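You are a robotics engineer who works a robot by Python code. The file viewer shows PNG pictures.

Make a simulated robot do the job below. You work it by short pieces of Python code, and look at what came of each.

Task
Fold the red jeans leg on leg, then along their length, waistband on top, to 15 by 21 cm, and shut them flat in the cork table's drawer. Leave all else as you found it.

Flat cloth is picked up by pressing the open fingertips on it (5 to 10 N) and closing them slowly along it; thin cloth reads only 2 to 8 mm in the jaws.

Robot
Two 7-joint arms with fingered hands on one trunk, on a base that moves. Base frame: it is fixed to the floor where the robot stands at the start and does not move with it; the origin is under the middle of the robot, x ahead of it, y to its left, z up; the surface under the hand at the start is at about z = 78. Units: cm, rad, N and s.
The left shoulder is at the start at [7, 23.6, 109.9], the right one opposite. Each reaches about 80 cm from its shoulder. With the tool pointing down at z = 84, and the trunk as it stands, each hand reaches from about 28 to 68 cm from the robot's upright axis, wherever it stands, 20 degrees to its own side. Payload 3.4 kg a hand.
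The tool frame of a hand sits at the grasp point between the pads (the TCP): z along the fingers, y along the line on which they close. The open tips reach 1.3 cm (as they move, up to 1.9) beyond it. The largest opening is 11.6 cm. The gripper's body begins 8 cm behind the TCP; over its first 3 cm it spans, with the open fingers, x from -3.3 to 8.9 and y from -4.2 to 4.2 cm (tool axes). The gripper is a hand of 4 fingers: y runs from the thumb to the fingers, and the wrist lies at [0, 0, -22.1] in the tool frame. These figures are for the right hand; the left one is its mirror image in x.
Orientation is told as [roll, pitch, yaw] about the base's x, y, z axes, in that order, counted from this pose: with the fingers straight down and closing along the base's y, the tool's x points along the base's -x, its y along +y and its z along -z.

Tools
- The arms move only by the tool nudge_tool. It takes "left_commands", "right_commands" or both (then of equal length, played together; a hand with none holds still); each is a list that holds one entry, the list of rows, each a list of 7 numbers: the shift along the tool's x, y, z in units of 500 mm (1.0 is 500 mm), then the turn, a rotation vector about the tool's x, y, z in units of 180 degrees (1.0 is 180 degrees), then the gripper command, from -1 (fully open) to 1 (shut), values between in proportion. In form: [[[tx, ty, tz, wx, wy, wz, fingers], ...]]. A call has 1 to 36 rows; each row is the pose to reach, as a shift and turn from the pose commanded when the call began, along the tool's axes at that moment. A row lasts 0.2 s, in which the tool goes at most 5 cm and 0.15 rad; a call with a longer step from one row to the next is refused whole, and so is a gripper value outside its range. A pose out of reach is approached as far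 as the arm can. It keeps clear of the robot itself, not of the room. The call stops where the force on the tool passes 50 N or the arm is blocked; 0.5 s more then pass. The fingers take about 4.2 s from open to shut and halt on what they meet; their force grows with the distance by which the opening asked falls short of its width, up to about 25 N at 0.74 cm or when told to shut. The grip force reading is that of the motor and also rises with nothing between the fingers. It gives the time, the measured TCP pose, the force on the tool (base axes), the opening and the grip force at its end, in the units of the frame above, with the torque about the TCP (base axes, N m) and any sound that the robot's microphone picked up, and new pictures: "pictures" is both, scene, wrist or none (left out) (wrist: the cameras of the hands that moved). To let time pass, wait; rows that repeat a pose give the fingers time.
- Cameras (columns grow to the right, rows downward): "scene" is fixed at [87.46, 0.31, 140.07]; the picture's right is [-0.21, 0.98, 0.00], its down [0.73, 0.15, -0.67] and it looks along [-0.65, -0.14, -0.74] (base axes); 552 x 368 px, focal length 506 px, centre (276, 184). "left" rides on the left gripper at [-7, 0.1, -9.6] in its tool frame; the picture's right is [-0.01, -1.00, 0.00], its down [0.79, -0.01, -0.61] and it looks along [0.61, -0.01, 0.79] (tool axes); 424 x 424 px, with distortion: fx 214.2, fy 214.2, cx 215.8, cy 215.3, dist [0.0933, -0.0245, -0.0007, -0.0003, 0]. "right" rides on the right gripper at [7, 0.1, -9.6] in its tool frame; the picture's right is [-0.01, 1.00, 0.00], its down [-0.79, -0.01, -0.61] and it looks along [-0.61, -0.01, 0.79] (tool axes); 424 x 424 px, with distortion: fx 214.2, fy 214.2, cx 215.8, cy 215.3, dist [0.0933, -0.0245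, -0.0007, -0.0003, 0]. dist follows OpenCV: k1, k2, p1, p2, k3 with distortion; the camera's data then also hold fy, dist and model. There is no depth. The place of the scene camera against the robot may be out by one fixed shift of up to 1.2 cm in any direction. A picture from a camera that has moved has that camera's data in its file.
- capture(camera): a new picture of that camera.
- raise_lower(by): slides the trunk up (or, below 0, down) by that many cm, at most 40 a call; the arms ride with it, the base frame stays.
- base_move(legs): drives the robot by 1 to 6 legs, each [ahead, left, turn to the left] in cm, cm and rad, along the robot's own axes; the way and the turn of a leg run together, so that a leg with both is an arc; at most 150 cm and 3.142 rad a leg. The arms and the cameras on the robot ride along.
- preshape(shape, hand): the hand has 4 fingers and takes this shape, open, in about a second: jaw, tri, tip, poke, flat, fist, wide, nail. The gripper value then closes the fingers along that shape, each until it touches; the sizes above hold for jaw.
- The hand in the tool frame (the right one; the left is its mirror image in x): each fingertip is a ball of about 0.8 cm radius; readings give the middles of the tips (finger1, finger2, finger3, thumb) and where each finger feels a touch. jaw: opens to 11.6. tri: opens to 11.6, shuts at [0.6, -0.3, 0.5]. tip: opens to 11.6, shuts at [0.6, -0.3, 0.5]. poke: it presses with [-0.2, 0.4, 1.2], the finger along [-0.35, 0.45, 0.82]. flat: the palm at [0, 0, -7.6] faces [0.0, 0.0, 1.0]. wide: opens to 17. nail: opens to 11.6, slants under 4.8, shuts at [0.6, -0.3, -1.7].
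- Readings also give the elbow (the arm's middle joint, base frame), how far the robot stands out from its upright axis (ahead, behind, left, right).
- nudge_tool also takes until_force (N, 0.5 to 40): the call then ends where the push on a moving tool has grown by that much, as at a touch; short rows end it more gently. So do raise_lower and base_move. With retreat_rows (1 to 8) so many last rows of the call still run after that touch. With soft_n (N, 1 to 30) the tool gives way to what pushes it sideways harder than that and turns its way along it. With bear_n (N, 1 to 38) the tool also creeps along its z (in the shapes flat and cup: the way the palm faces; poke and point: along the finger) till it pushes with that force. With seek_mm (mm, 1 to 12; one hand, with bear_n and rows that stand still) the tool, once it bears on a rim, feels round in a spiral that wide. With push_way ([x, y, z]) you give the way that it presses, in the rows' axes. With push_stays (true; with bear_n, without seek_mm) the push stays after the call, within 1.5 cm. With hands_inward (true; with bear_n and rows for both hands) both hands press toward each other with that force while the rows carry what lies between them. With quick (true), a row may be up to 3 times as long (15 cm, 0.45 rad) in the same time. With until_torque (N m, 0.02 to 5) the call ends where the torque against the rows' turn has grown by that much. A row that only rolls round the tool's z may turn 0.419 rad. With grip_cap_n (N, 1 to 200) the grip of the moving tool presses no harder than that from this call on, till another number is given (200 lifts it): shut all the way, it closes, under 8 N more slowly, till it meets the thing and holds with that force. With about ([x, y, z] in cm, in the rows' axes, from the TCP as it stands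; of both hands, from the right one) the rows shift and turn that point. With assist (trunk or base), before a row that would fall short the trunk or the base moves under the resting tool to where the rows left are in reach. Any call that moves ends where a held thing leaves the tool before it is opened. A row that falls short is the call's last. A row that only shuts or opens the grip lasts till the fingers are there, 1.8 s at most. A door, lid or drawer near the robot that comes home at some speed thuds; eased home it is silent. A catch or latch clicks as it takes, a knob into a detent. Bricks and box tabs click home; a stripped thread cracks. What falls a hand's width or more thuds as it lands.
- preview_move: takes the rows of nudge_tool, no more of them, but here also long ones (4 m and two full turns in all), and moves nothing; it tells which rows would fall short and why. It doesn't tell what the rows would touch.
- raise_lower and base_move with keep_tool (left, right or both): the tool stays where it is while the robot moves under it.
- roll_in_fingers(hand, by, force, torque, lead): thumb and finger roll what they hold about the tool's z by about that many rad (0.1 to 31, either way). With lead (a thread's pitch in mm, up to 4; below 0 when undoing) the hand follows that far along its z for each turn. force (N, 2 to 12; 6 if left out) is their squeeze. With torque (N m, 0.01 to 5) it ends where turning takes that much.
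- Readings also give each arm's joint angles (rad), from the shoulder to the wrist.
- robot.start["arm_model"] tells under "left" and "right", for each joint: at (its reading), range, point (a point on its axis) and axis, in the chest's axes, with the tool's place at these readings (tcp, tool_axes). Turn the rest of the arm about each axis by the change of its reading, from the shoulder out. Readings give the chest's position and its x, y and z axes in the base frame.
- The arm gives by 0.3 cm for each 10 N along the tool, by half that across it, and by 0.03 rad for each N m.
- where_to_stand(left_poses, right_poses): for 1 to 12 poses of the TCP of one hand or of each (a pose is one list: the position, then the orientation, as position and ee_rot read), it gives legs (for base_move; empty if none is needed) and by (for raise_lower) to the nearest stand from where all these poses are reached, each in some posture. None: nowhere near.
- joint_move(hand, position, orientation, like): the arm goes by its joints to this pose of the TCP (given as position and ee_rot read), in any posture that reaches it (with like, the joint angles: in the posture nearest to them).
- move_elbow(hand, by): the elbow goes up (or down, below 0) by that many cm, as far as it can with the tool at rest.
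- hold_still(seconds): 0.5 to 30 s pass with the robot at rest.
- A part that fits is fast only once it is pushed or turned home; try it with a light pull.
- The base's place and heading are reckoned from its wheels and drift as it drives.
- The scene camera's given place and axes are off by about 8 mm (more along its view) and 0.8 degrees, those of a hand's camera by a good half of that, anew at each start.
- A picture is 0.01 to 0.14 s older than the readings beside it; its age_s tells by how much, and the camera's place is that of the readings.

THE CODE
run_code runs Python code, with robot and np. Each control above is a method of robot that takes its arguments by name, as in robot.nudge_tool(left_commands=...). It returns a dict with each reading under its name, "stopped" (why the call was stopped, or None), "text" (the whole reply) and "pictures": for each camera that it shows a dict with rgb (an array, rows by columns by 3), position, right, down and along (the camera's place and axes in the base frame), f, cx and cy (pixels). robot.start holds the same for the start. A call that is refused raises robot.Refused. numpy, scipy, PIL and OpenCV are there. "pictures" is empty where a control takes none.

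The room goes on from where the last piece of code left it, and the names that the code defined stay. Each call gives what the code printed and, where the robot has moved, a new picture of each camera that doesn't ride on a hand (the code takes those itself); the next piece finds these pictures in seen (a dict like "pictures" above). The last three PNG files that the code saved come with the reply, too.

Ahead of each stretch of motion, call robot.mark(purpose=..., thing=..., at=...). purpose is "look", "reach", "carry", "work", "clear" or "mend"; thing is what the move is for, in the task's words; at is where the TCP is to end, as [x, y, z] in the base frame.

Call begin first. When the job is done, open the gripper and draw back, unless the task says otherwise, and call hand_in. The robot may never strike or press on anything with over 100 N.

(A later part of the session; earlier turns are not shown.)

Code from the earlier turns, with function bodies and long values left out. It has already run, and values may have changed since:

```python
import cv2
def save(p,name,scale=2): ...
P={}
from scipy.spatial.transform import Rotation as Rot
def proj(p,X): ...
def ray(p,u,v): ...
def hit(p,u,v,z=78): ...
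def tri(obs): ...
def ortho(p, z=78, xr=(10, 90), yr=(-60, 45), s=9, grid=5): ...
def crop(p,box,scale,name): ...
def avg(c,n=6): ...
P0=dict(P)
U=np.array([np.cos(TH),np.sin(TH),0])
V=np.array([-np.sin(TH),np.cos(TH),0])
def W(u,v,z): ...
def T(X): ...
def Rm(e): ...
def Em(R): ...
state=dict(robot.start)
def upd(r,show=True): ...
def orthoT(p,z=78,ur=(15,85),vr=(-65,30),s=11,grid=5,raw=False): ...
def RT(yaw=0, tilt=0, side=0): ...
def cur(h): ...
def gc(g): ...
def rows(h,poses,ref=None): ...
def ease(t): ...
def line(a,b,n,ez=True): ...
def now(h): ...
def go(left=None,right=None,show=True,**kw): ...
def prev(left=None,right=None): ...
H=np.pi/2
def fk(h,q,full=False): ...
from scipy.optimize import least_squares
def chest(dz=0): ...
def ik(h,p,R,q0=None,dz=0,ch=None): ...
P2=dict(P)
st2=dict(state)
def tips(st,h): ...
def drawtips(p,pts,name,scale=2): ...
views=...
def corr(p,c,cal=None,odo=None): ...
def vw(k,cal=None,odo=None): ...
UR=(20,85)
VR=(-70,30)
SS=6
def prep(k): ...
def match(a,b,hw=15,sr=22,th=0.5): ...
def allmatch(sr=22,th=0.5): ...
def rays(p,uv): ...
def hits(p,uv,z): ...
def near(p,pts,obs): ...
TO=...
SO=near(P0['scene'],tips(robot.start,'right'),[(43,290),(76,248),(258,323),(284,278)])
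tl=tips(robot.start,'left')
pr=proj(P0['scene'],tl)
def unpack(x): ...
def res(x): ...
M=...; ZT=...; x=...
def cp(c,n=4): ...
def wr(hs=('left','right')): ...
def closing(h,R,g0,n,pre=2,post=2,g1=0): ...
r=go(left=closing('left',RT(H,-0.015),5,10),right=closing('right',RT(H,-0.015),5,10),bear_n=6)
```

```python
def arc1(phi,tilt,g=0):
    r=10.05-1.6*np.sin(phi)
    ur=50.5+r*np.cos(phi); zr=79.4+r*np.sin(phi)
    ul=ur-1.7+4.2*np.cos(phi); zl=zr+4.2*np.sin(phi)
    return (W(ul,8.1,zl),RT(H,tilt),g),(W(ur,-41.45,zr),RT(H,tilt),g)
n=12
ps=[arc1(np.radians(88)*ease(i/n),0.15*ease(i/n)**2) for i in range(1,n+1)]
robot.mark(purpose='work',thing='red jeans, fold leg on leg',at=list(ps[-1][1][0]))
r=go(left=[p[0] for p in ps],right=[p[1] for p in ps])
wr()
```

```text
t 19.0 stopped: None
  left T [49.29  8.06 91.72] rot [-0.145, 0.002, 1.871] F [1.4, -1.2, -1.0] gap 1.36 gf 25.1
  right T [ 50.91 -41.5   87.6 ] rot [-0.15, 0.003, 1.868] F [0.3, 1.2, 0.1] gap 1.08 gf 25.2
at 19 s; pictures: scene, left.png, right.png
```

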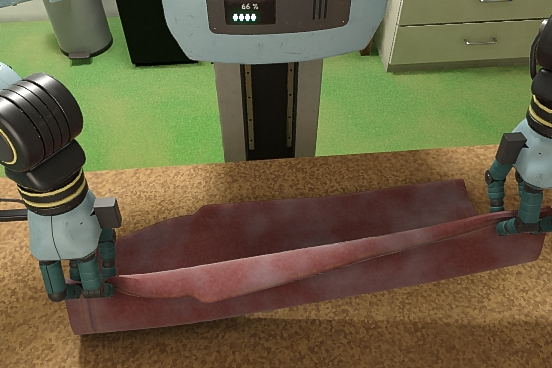

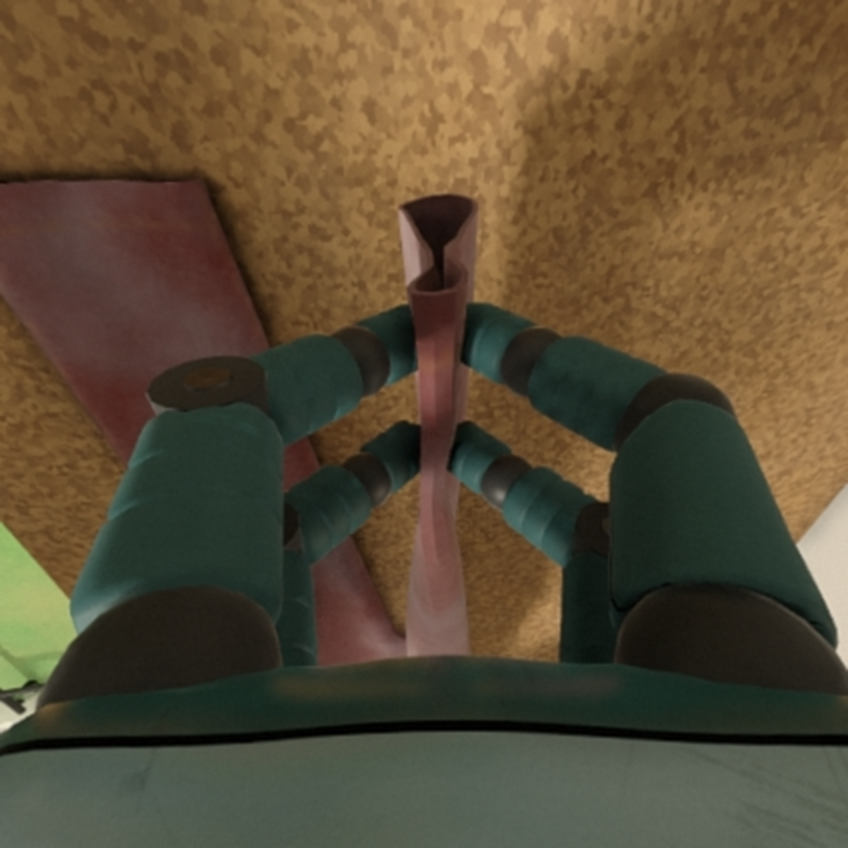

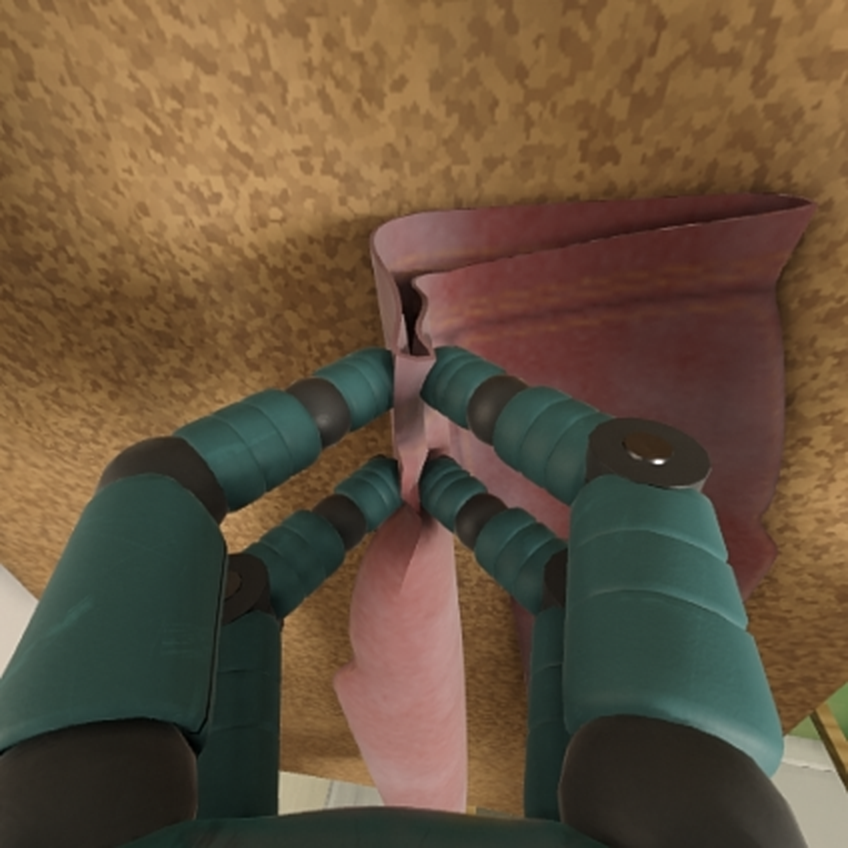

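```python
r=upd(robot.base_move(legs=[[-19,0,0]],keep_tool='both'))
print(r['robot x, y, heading'],r['left_joint angles'],r['right_joint angles'])
wr(); P['scene']=cp('scene')
orthoT(P['scene'],z=79).save('o.png')
```

```text
t 23.5 stopped: None
  left T [49.64  8.23 91.77] rot [-0.143, 0.0, 1.874] F [0.4, -1.7, -0.8] gap 1.36 gf 25.4
  right T [ 51.43 -41.35  87.59] rot [-0.148, 0.002, 1.871] F [-0.7, 1.1, -0.3] gap 1.08 gf 24.5
[-5.5, -19.59, 0.321] [1.55, 0.648, -1.41, 1.203, -1.714, 1.576, 0.529] [1.635, 0.641, -1.696, 1.168, -1.571, 1.381, 0.552]
at 24 s; pictures: scene, left.png, right.png, o.png
```

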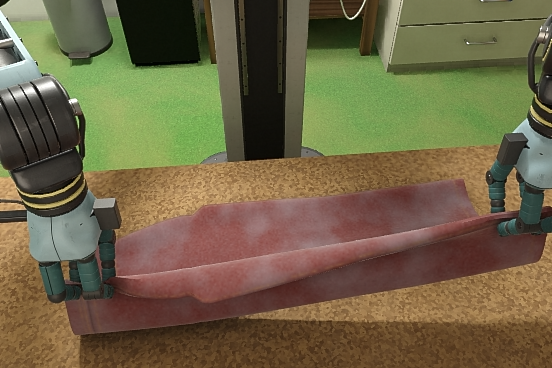

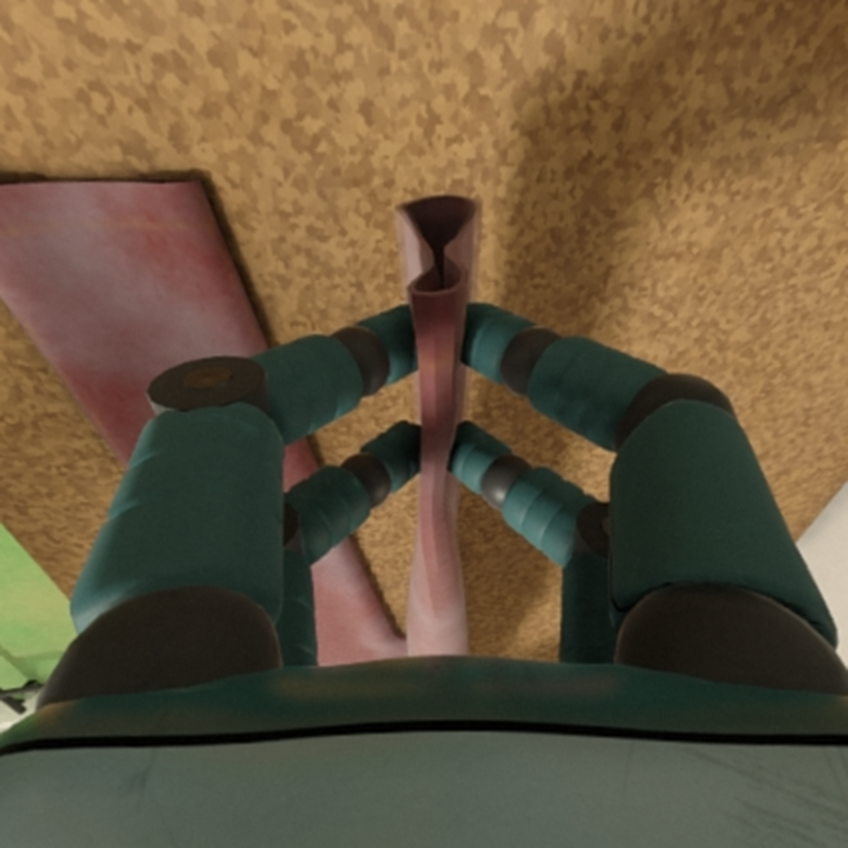

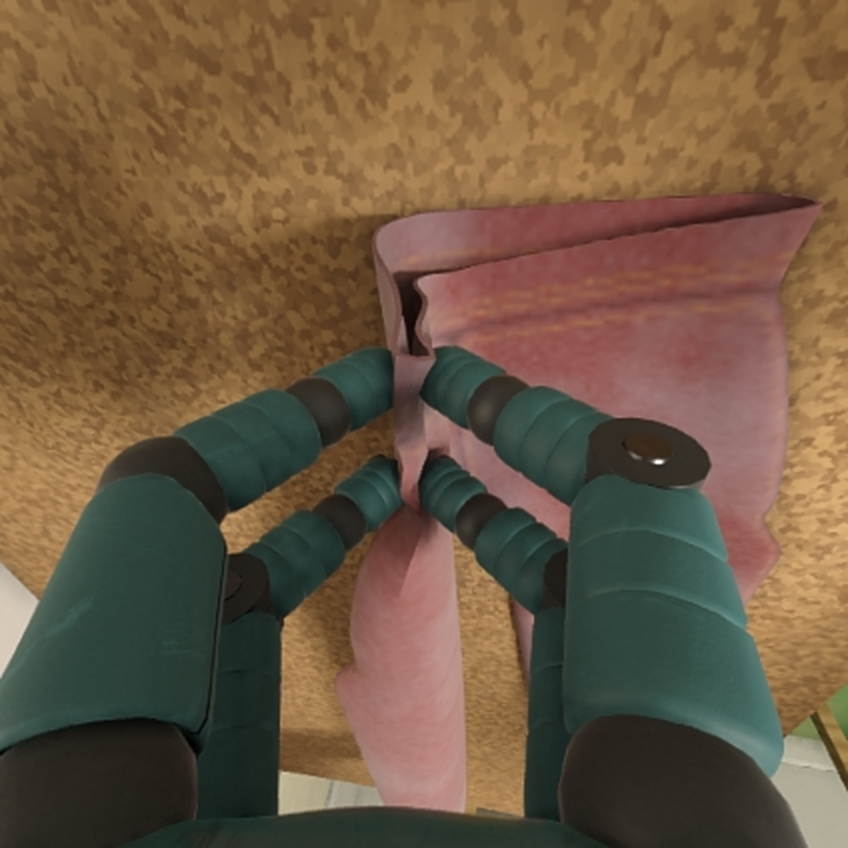

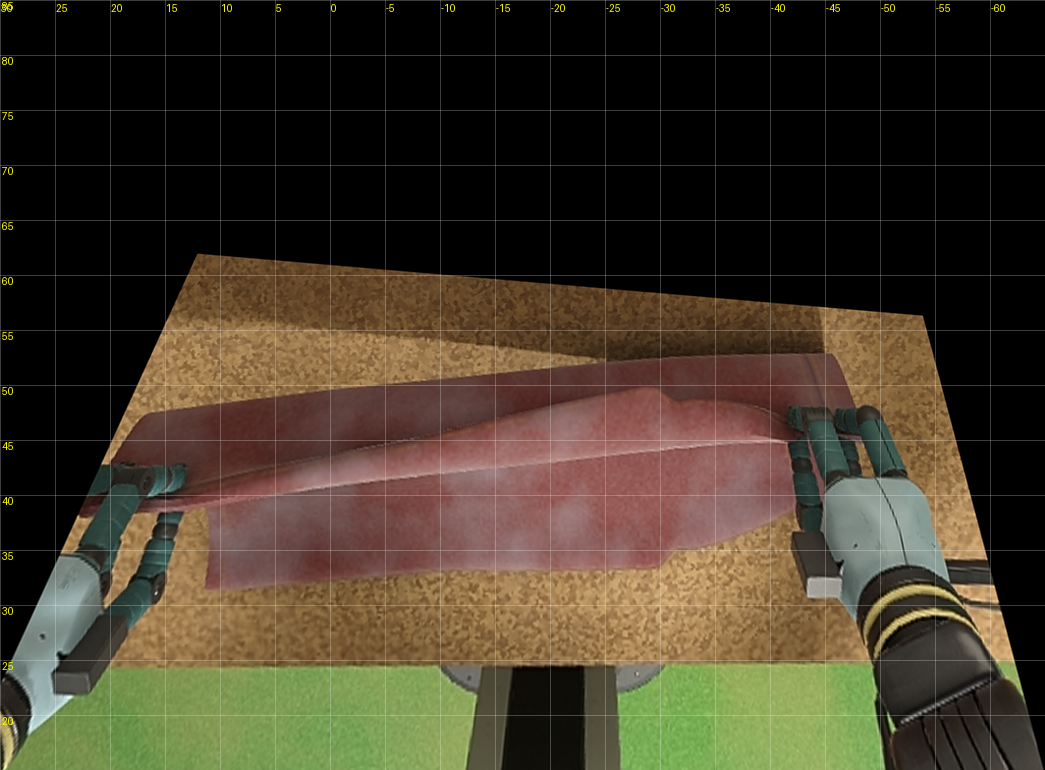

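```python
OD=np.zeros(3)   # reckoned -> world
def Qo(): return Rot.from_rotvec([0,0,OD[2]]).as_matrix()
def toW(p): return Qo()@np.asarray(p,float)+[OD[0],OD[1],0]
def toB(p): return [float(a) for a in Qo().T@(np.asarray(p,float)-[OD[0],OD[1],0])]
def cur(h): return toW(state[h+'_position']),Qo()@Rm(state[h+'_ee_rot'])
def chest(dz=0): return toW(state['chest position'])+[0,0,dz],Qo()@np.array(state['chest axes']).T
RAW={}
def cp(c,n=4):
    RAW[c]=avg(c,n); return corr(RAW[c],c,None,None if c=='scene' else OD)
def upd(r,show=True):
    for k,v in r.items():
        if k not in('pictures',): state[k]=v
    if show:
        print('t',r.get('time_s'),'stopped:',r.get('stopped'))
        for h in('left','right'):
            if h+'_position' in r:
                print(' ',h,'T',T(cur(h)[0]).round(2),'rot',r[h+'_ee_rot'],'F',r[h+'_contact_force'],'gap',r[h+'_finger_gap'],'gf',r[h+'_finger_force'])
    return r
def prepP(p):
    im=orthoT(p,z=ZT,ur=UR,vr=VR,s=SS,raw=True).astype(np.float32)
    bl=cv2.GaussianBlur(im,(0,0),1.5)
    m=(bl[...,0]>bl[...,1]*1.1)&(bl[...,1]>bl[...,2]*1.25)&(bl[...,0]>50)
    y=np.log(im.mean(2)+5); y=cv2.GaussianBlur(y,(0,0),0.9)-cv2.GaussianBlur(y,(0,0),4)
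    return y*m,m
REF=[prepP(vw(k)) for k in views]
def register(hs=('left','right'),sr=14,apply=True):
    global OD
    A=[];B=[]
    f=lambda r,c:((UR[1]-r[:,None]/SS)*U+(VR[1]-c[:,None]/SS)*V)[:,:2]
    refs=REF+[prepP(cp('scene'))]
    for h in hs:
        a=prepP(cp(h)); k=0
        for b in refs:
            m=match(a,b,sr=sr,th=0.55)
            if len(m): A.append(f(m[:,0],m[:,1]));B.append(f(m[:,2],m[:,3])); k+=len(m)
        print(h,k,'matches')
    if not A: return
    A=np.concatenate(A);B=np.concatenate(B); c=A.mean(0)
    def rs(x):
        q=np.array([[np.cos(x[2]),-np.sin(x[2])],[np.sin(x[2]),np.cos(x[2])]])
        return np.r_[(((A-c)@q.T+c+x[:2]-B)/0.1).ravel(),x[2]/0.005]
    s=least_squares(rs,np.r_[np.median(B-A,0),0],loss='cauchy',x_scale=[1,1,.02]); x=s.x
    print('shift',x.round(3),'res',np.median(np.abs(s.fun))*0.1)
    q=np.array([[np.cos(x[2]),-np.sin(x[2])],[np.sin(x[2]),np.cos(x[2])]])
    if apply: OD=np.r_[q@(OD[:2]-c)+c+x[:2],OD[2]+x[2]]
register(); print(OD); print([T(cur(h)[0]) for h in('left','right')])
P['scene']=cp('scene');wr()
def t3(*o):
    X,e=tri(o); return T(X).round(1),np.round(e,2)
print('lip bump',t3((P['scene'],207,303),(P['right'],168,339)))
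print('near bump',t3((P['scene'],202,206),(P['right'],389,275)))
print('near hem out',T(hit(P['scene'],463,180,79.7)).round(1))
print('near waist',T(hit(P['right'],409,103,79.5)).round(1))
```

```text
left 19 matches
right 28 matches
shift [-0.246 -0.248 -0.004] res 0.01685477873264496
[-0.25198701 -0.02242607 -0.00366458]
[array([49.42582365,  8.09739487, 91.77      ]), array([ 51.03557633, -41.49008839,  87.59      ])]
lip bump (array([ 54.9, -28.1,  88.3]), array([0.02, 0.02]))
near bump (array([ 34. , -29.9,  79.6]), array([0.04, 0.04]))
near hem out [32.4 11.  79.7]
near waist [ 39.5 -45.6  79.5]
at 24 s; pictures: left.png, right.png
```

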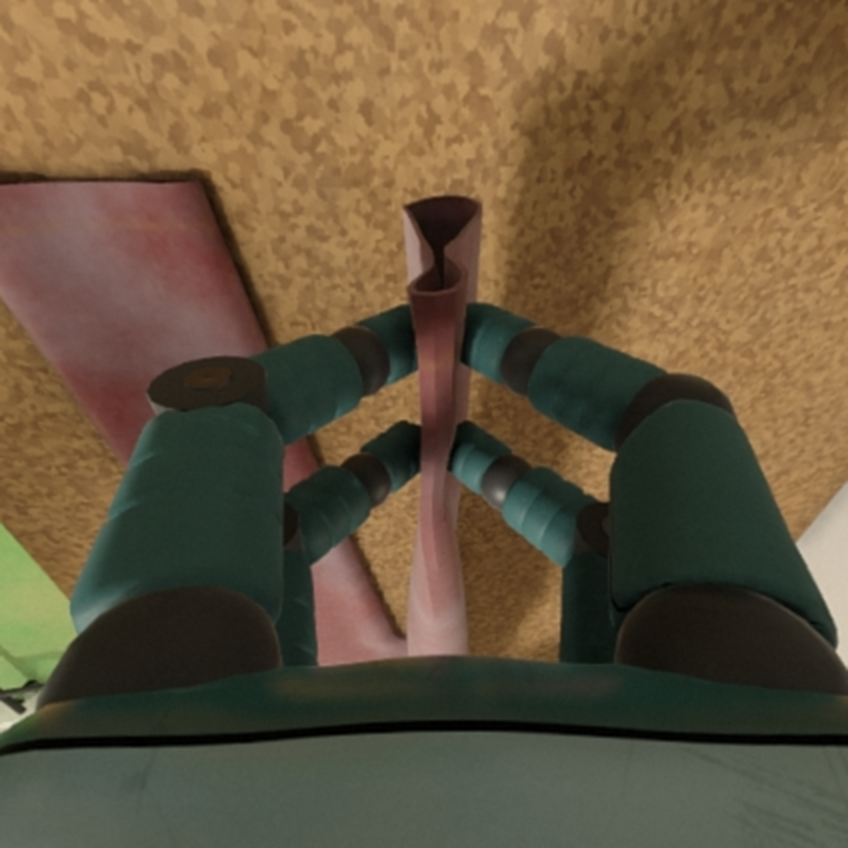

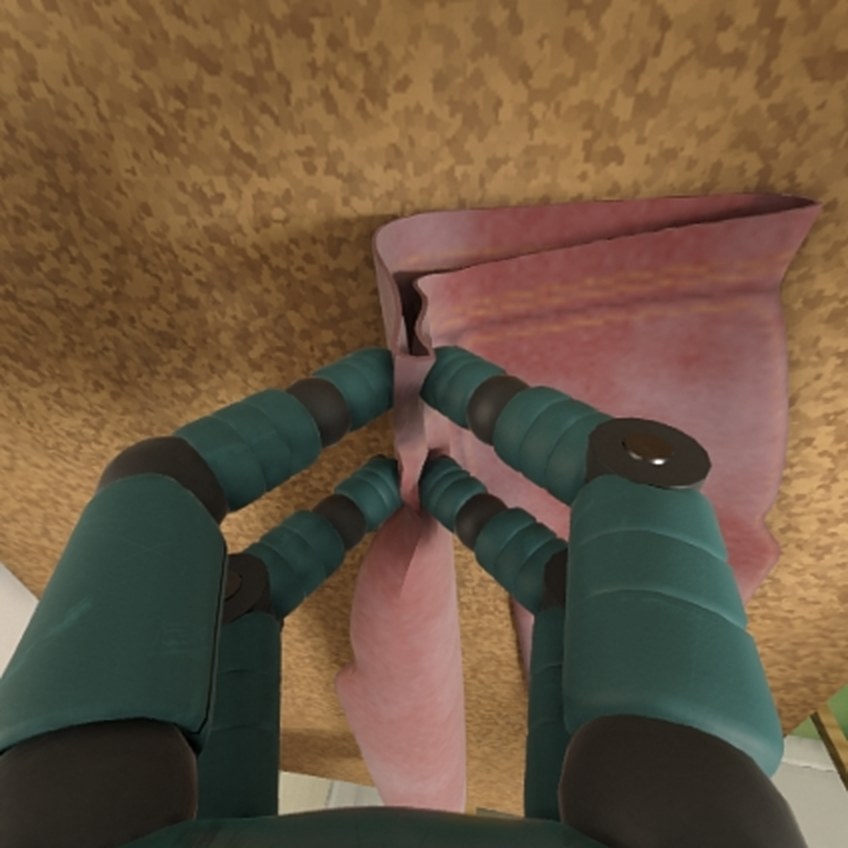

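```python
def arc2(s):
    phi=np.radians(88+92*s); tilt=0.15+0.7*min(1,s*1.35)
    r=8.3+1.2*s
    ur=50.7-0.2*s+r*np.cos(phi); zr=79.4+2.0*s+r*np.sin(phi)
    ul=ur-1.75-0.5*s+4.2*np.cos(phi); zl=zr+4.2*np.sin(phi)
    return (W(ul,8.1-0.6*s,zl),RT(H,tilt),0),(W(ur,-41.5-0.1*s,zr),RT(H,tilt),0)
n=10
ps=[arc2(0.72*ease(i/n)) for i in range(1,n+1)]
print([T(p[0]).round(1) for p in arc2(1)])
robot.mark(purpose='work',thing='red jeans, fold leg on leg',at=toB(arc2(1)[1][0]))
r=go(left=[p[0] for p in ps],right=[p[1] for p in ps])
wr()
```

```text
[array([34.6,  7.5, 81.4]), array([ 41. , -41.6,  81.4])]
t 26.7 stopped: None
  left T [36.43  7.64 86.67] rot [-0.834, 0.003, 1.871] F [1.6, -1.2, 1.1] gap 1.36 gf 25.1
  right T [ 42.27 -41.55  84.8 ] rot [-0.829, 0.002, 1.871] F [0.8, -0.4, 0.8] gap 1.08 gf 25.4
at 27 s; pictures: scene, left.png, right.png
```

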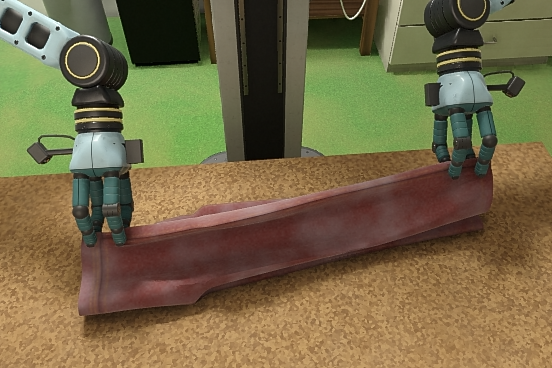

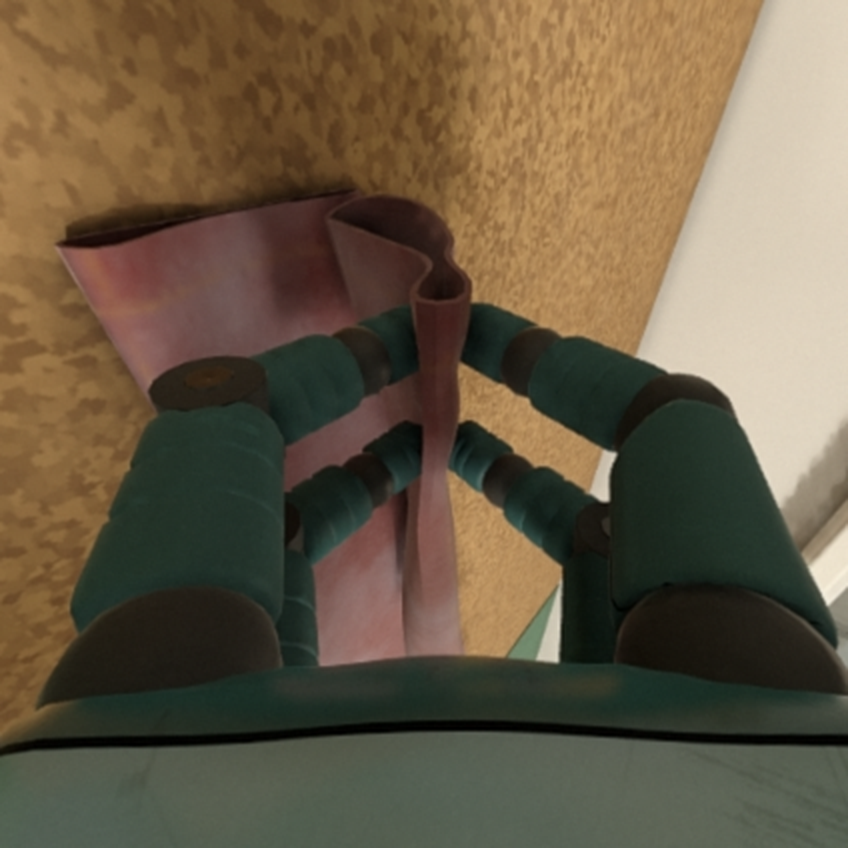

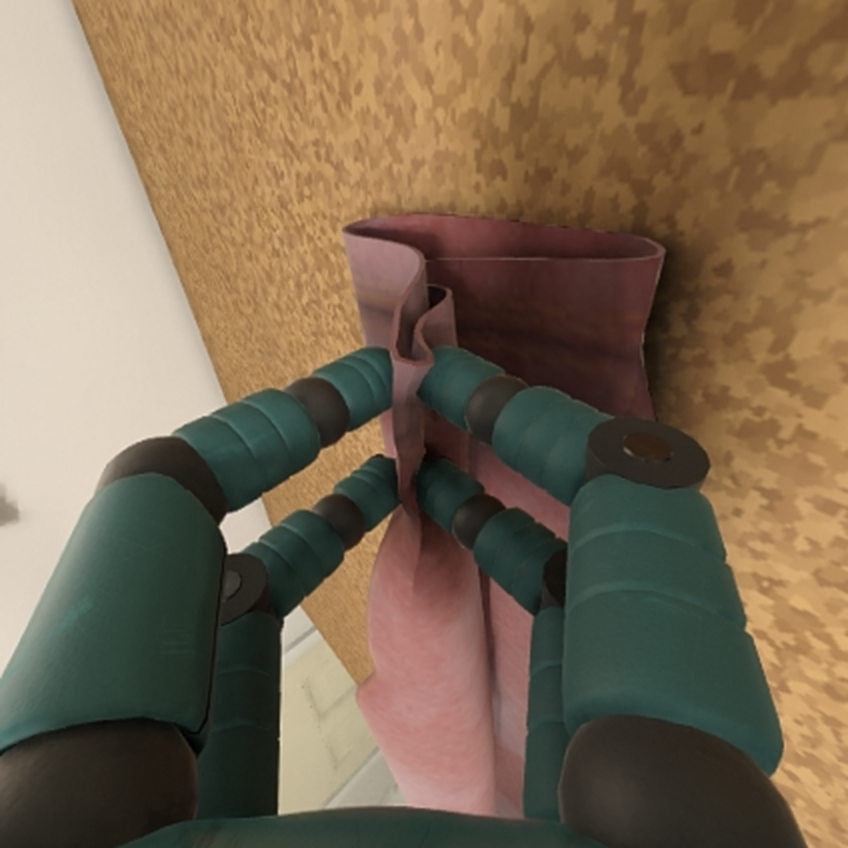

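```python
P['scene']=cp('scene')
crop(P['scene'],(400,130,520,250),8,'a.png'); crop(P['scene'],(60,180,260,330),5,'b.png')
print('hem plane hits')
def hitv(p,u,v,vv):
    d=ray(p,u,v); t=(vv-p['position']@V)/(d@V); return T(p['position']+t*d).round(1)
for n,u,v in [('bot out',28,122),('bot in',180,95),('top in',164,108),('top bulge',208,99),('top end',220,151)]: print(n,hitv(P['left'],u,v,11.4))
for n,u,v in [('bot out',332,125),('fold',172,115),('top end',205,181)]: print(n,hitv(P['right'],u,v,-45.4))
```

```text
hem plane hits
bot out [31.  11.4 80.7]
bot in [40.5 11.4 79.3]
top in [37.1 11.4 81.8]
top bulge [41.  11.4 81.6]
top end [34.5 11.4 88.4]
bot out [ 40.1 -45.4  77.4]
fold [ 48.6 -45.4  82.1]
top end [ 40.1 -45.4  86.5]
at 27 s; pictures: a.png, b.png
```

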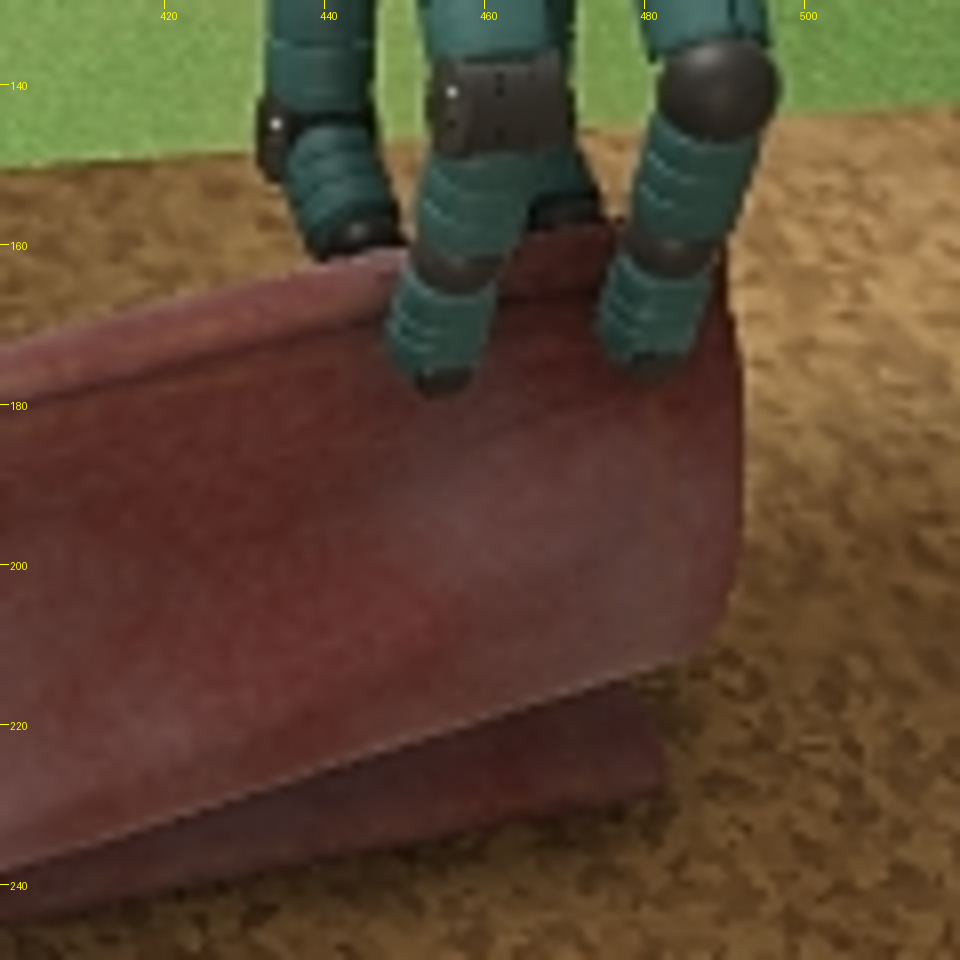

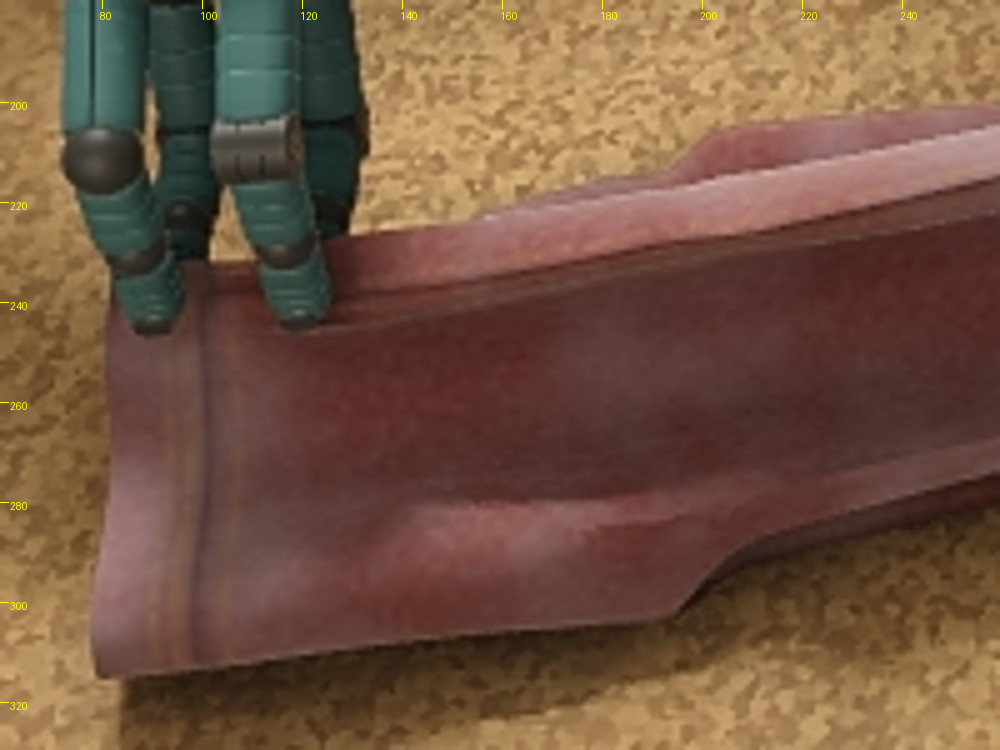

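```python
def bez(pts,Ra,Rb,g,n):
    pts=[np.asarray(p,float) for p in pts]; rv=Rot.from_matrix(Ra.T@Rb).as_rotvec(); o=[]
    for i in range(1,n+1):
        s=ease(i/n); q=pts
        while len(q)>1: q=[a*(1-s)+b*s for a,b in zip(q[:-1],q[1:])]
        o.append((q[0],Ra@Rot.from_rotvec(rv*s).as_matrix(),g))
    return o
pl,Rl=cur('left');pr,Rr_=cur('right')
Lp=bez([pl,W(39.5,7.6,84.5),W(39,7.6,82.2),W(34.8,7.5,81.5)],Rl,RT(H,0.9),0,9)
Rp=bez([pr,W(42.6,-41.6,83.5),W(42.2,-41.6,82.2),W(41.2,-41.6,81.5)],Rr_,RT(H,0.9),0,9)
r=go(left=Lp,right=Rp)
print(r['left_joint angles'],r['right_joint angles'])
wr()
```

```text
t 29.0 stopped: None
  left T [37.83  7.59 82.89] rot [-0.864, 0.0, 1.871] F [1.7, -2.1, 0.9] gap 1.36 gf 25.4
  right T [ 41.85 -41.59  82.31] rot [-0.883, 0.0, 1.871] F [0.7, -1.0, 0.8] gap 1.08 gf 24.5
[0.984, 1.281, -1.44, 2.311, -2.857, 1.038, 1.375] [1.381, 1.201, -1.85, 2.19, -2.859, 0.986, 1.524]
at 29 s; pictures: scene, left.png, right.png
```

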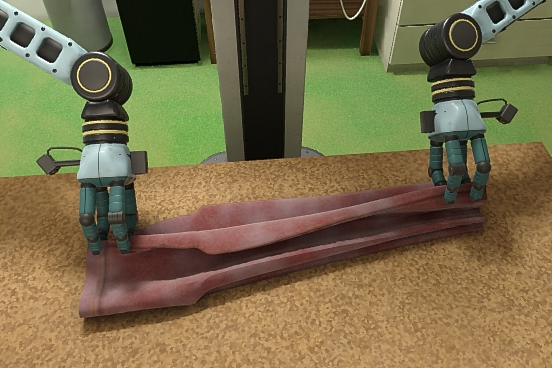

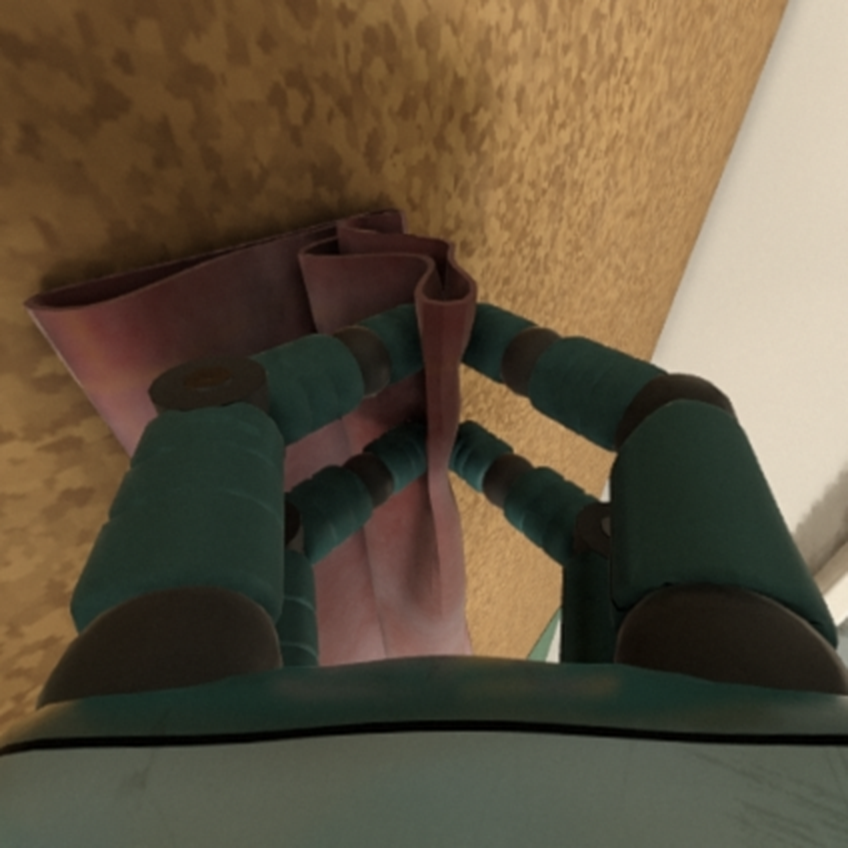

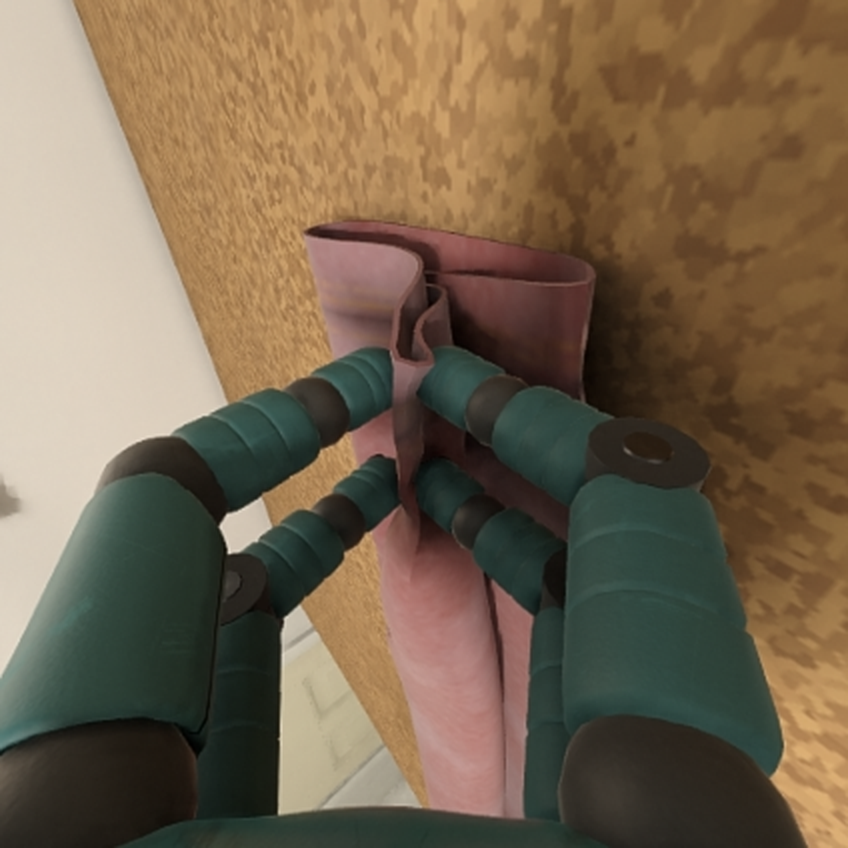

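```python
print(r['text'])
P['scene']=cp('scene')
crop(P['scene'],(60,150,520,340),2,'a.png')
crop(P['scene'],(60,180,290,330),5,'b.png')
crop(P['scene'],(290,150,520,290),5,'c.png')
for tl in (0.6,0.75,0.9):
  for h,p in(('left',W(34.8,7.5,81.5)),('right',W(41.2,-41.6,81.5))):
    q,e=ik(h,p,RT(H,tl)); print(tl,h,q.round(2),round(e,2),fk(h,q,True)[2][3].round(0))
```

```text
time_s: 29.0
left_position: [34.12, 18.51, 82.89]
left_ee_rot: [-0.864, 0.0, 1.871]
left_contact_force: [1.7, -2.1, 0.9]
left_moment: [0.09, 0.26, 0.27]
left_finger_gap: 1.36
left_finger_force: 25.4
left_shape: jaw
left_fingertips: [[-1.98, 0.55, 0.09], [1.93, 0.72, 0.21], [1.82, -0.88, 0.19], [-1.78, -1.0, 0.23]]
left_joint angles: [0.984, 1.281, -1.44, 2.311, -2.857, 1.038, 1.375]
left_elbow: [-5.7, 31.5, 104.6]
left hand out of reach, approached as far as the arm can: row 6 (row 6: joint 5 at its end (1 is at the shoulder); short by 0.6 cm and 0.017 rad)
right_position: [52.57, -27.25, 82.31]
right_ee_rot: [-0.883, 0.0, 1.871]
right_contact_force: [0.7, -1.0, 0.8]
right_moment: [0.02, 0.29, 0.2]
right_finger_gap: 1.08
right_finger_force: 24.5
right_shape: jaw
right_fingertips: [[1.93, 0.91, 0.2], [-1.91, 0.6, 0.16], [-1.9, -0.9, 0.31], [1.78, -0.86, 0.16]]
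right_joint angles: [1.381, 1.201, -1.85, 2.19, -2.859, 0.986, 1.524]
right_elbow: [27.8, -59.7, 107.0]
left joints allow a turn about the tool's z of: [4.538, -1.92]
right joints allow a turn about the tool's z of: [1.571, -4.712]
trunk travel left (down, up): [-60.8, 33.2]
robot x, y, heading: [-5.49, -19.59, 0.321]
stands out: [55.0, 26.0, 56.0, 55.0]
chest position: [-5.22, -20.0, 110.12]
chest axes: [[0.9492, 0.3146, -0.002], [-0.3146, 0.9492, 0.0001], [0.002, 0.0006, 1.0]]
0.6 left [ 1.06  1.26 -1.41  2.29 -2.46  1.15  1.19] 0.0 [17. 49. -5.]
0.6 right [ 1.48  1.14 -1.81  2.07 -2.35  1.03  1.22] 0.0 [ 21. -47.  -2.]
0.75 left [ 0.99  1.3  -1.45  2.35 -2.74  1.08  1.33] 0.0 [15. 49. -5.]
0.75 right [ 1.43  1.18 -1.84  2.15 -2.63  0.99  1.39] 0.0 [ 19. -48.  -3.]
0.9 left [ 0.13  1.2  -0.57  2.37 -2.84  1.06  1.1 ] 2.37 [ 11.  49. -11.]
0.9 right [ 1.23  1.21 -1.69  2.18 -2.84  0.99  1.45] 1.08 [ 18. -48.  -4.]
at 29 s; pictures: a.png, b.png, c.png
```

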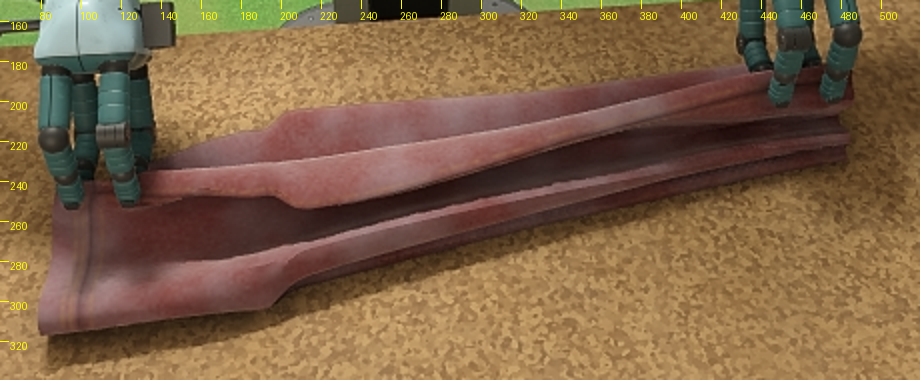

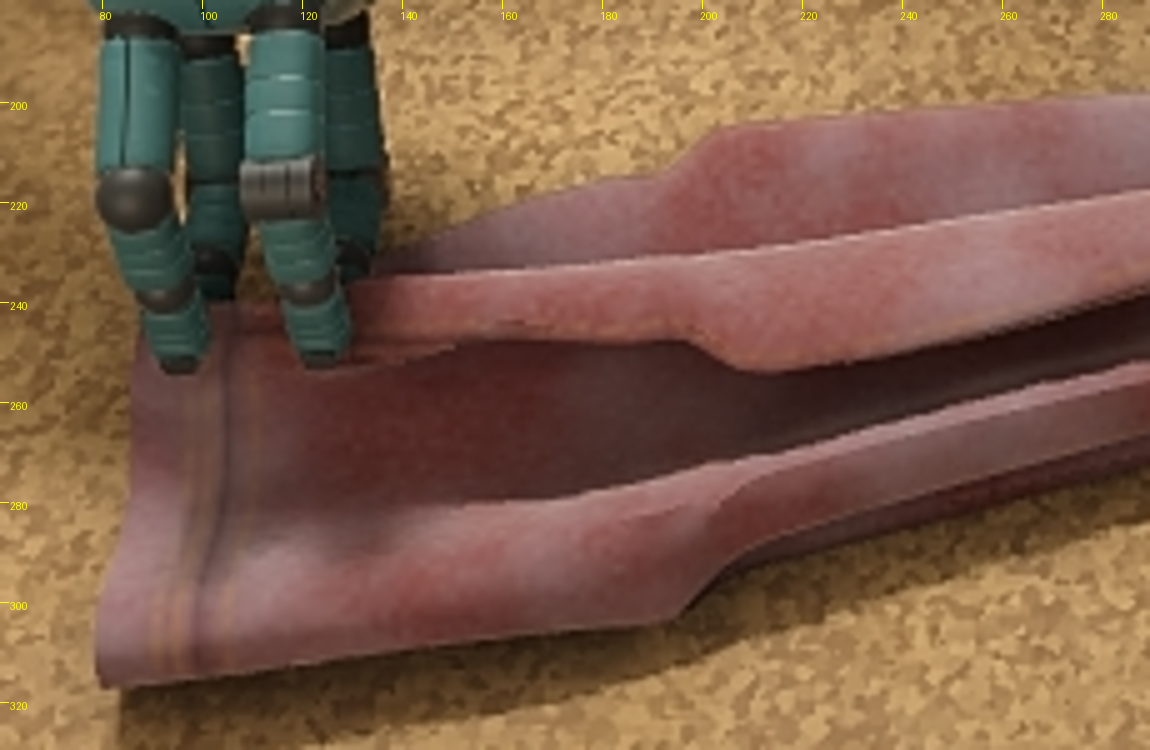

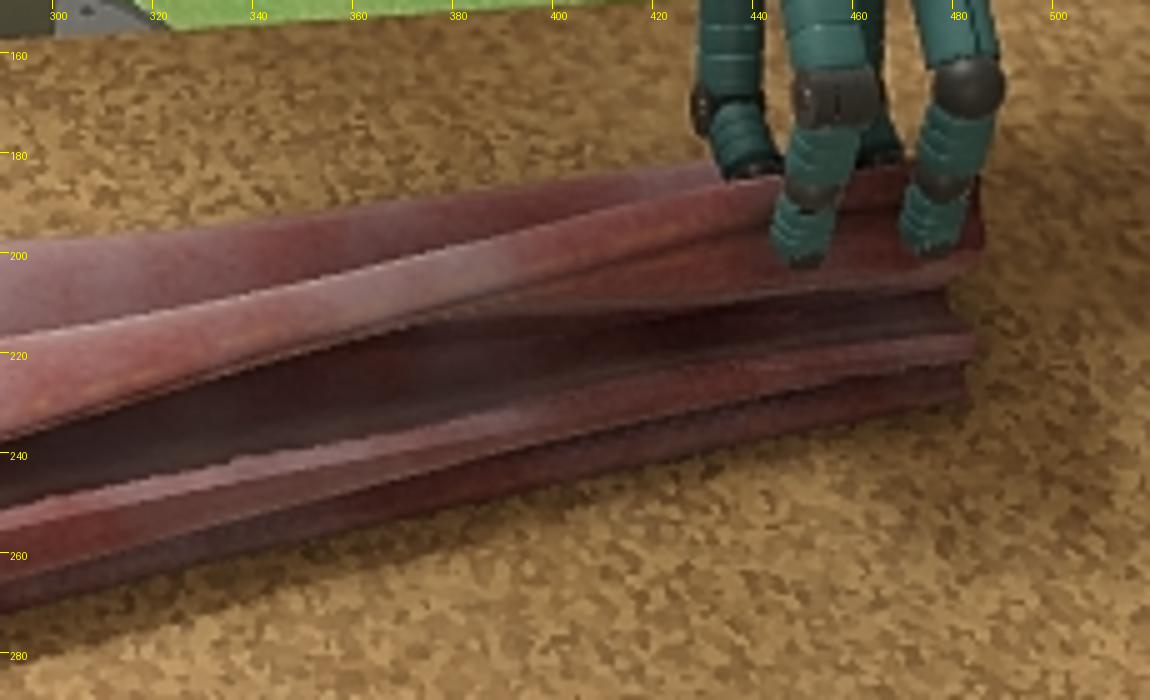

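```python
pl,Rl=cur('left');pr,Rr_=cur('right')
Lp=bez([pl,W(35.2,7.6,83.6),W(34.2,7.5,82.2)],Rl,RT(H,0.76),0,6)
Rp=bez([pr,W(41.0,-41.6,82.8),W(40.7,-41.6,82.0)],Rr_,RT(H,0.8),0,6)
r=go(left=Lp,right=Rp)
print(r['left_joint angles'],r['right_joint angles'])
wr()
P['scene']=cp('scene')
crop(P['scene'],(60,140,520,340),2,'a.png')
```

```text
t 30.8 stopped: None
  left T [34.21  7.51 82.19] rot [-0.759, 0.003, 1.873] F [1.9, -1.5, 1.5] gap 1.36 gf 24.8
  right T [ 40.71 -41.61  81.99] rot [-0.798, -0.002, 1.874] F [0.6, -0.7, 0.5] gap 1.08 gf 25.0
[0.976, 1.337, -1.436, 2.398, -2.751, 1.087, 1.342] [1.442, 1.211, -1.881, 2.203, -2.719, 0.991, 1.452]
at 31 s; pictures: scene, left.png, right.png, a.png
```

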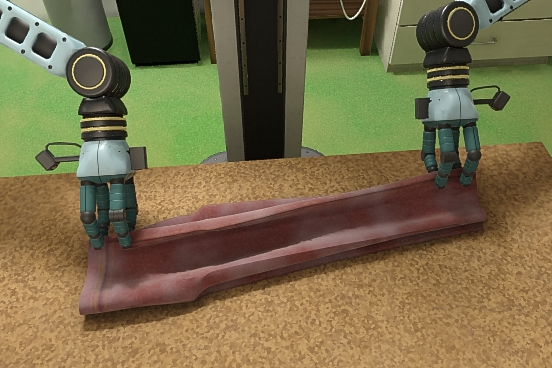

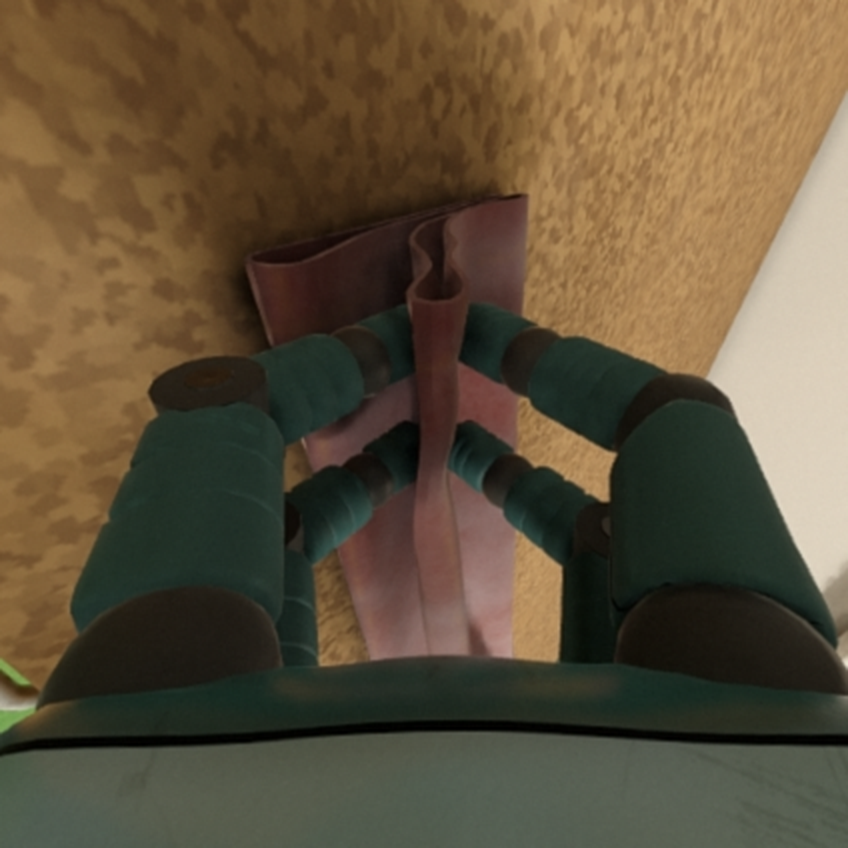

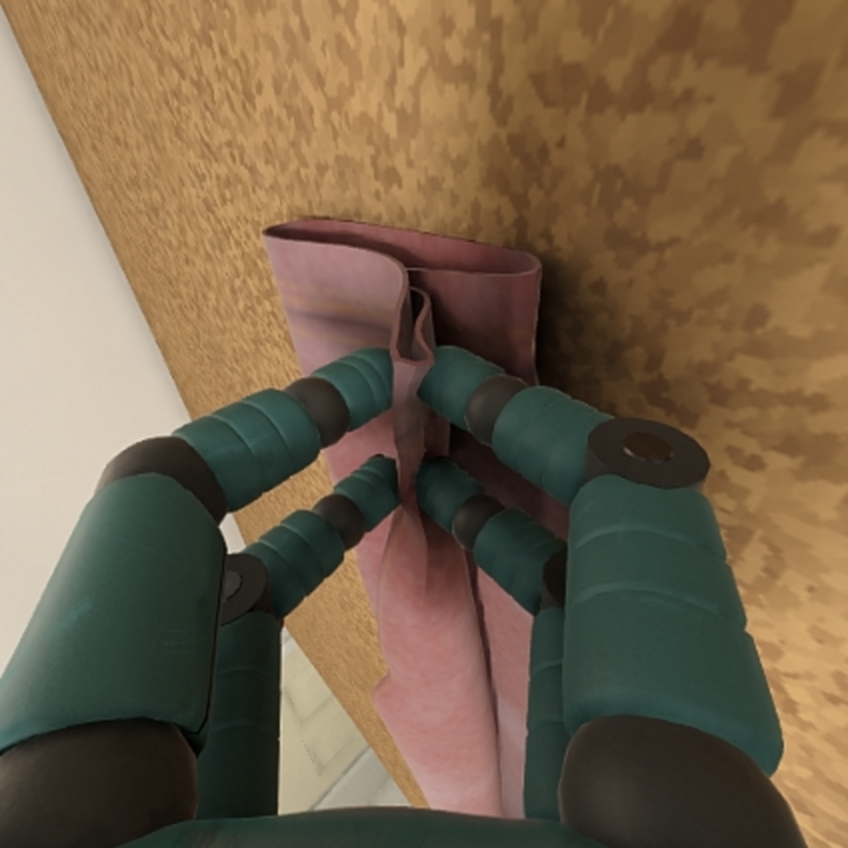

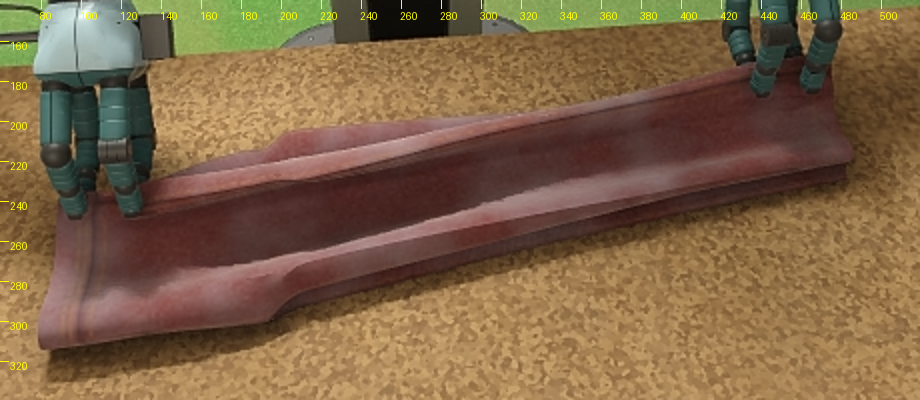

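```python
robot.mark(purpose='clear',thing='red jeans',at=toB(W(39,-41.6,83)))
pl,Rl=cur('left');pr,Rr_=cur('right')
Lp=line((pl,Rl,0),(W(34.0,6.9,81.7),Rl,0),2)+line((W(34.0,6.9,81.7),Rl,0),(W(33.2,6.9,82.4),Rl,3.5),6)
Rp=line((pr,Rr_,0),(W(40.5,-41.5,81.7),Rr_,0),2)+line((W(40.5,-41.5,81.7),Rr_,0),(W(39.8,-41.5,82.4),Rr_,3.5),6)
r=go(left=Lp,right=Rp)
wr()
P['scene']=cp('scene')
crop(P['scene'],(60,140,520,340),2,'a.png')
```

```text
t 33.4 stopped: None
  left T [33.23  6.88 82.38] rot [-0.761, 0.003, 1.873] F [1.5, -1.4, 1.8] gap 3.52 gf 0.0
  right T [ 39.83 -41.51  82.39] rot [-0.798, 0.0, 1.874] F [0.5, -1.2, 0.3] gap 3.6 gf 0.0
at 33 s; pictures: scene, left.png, right.png, a.png
```

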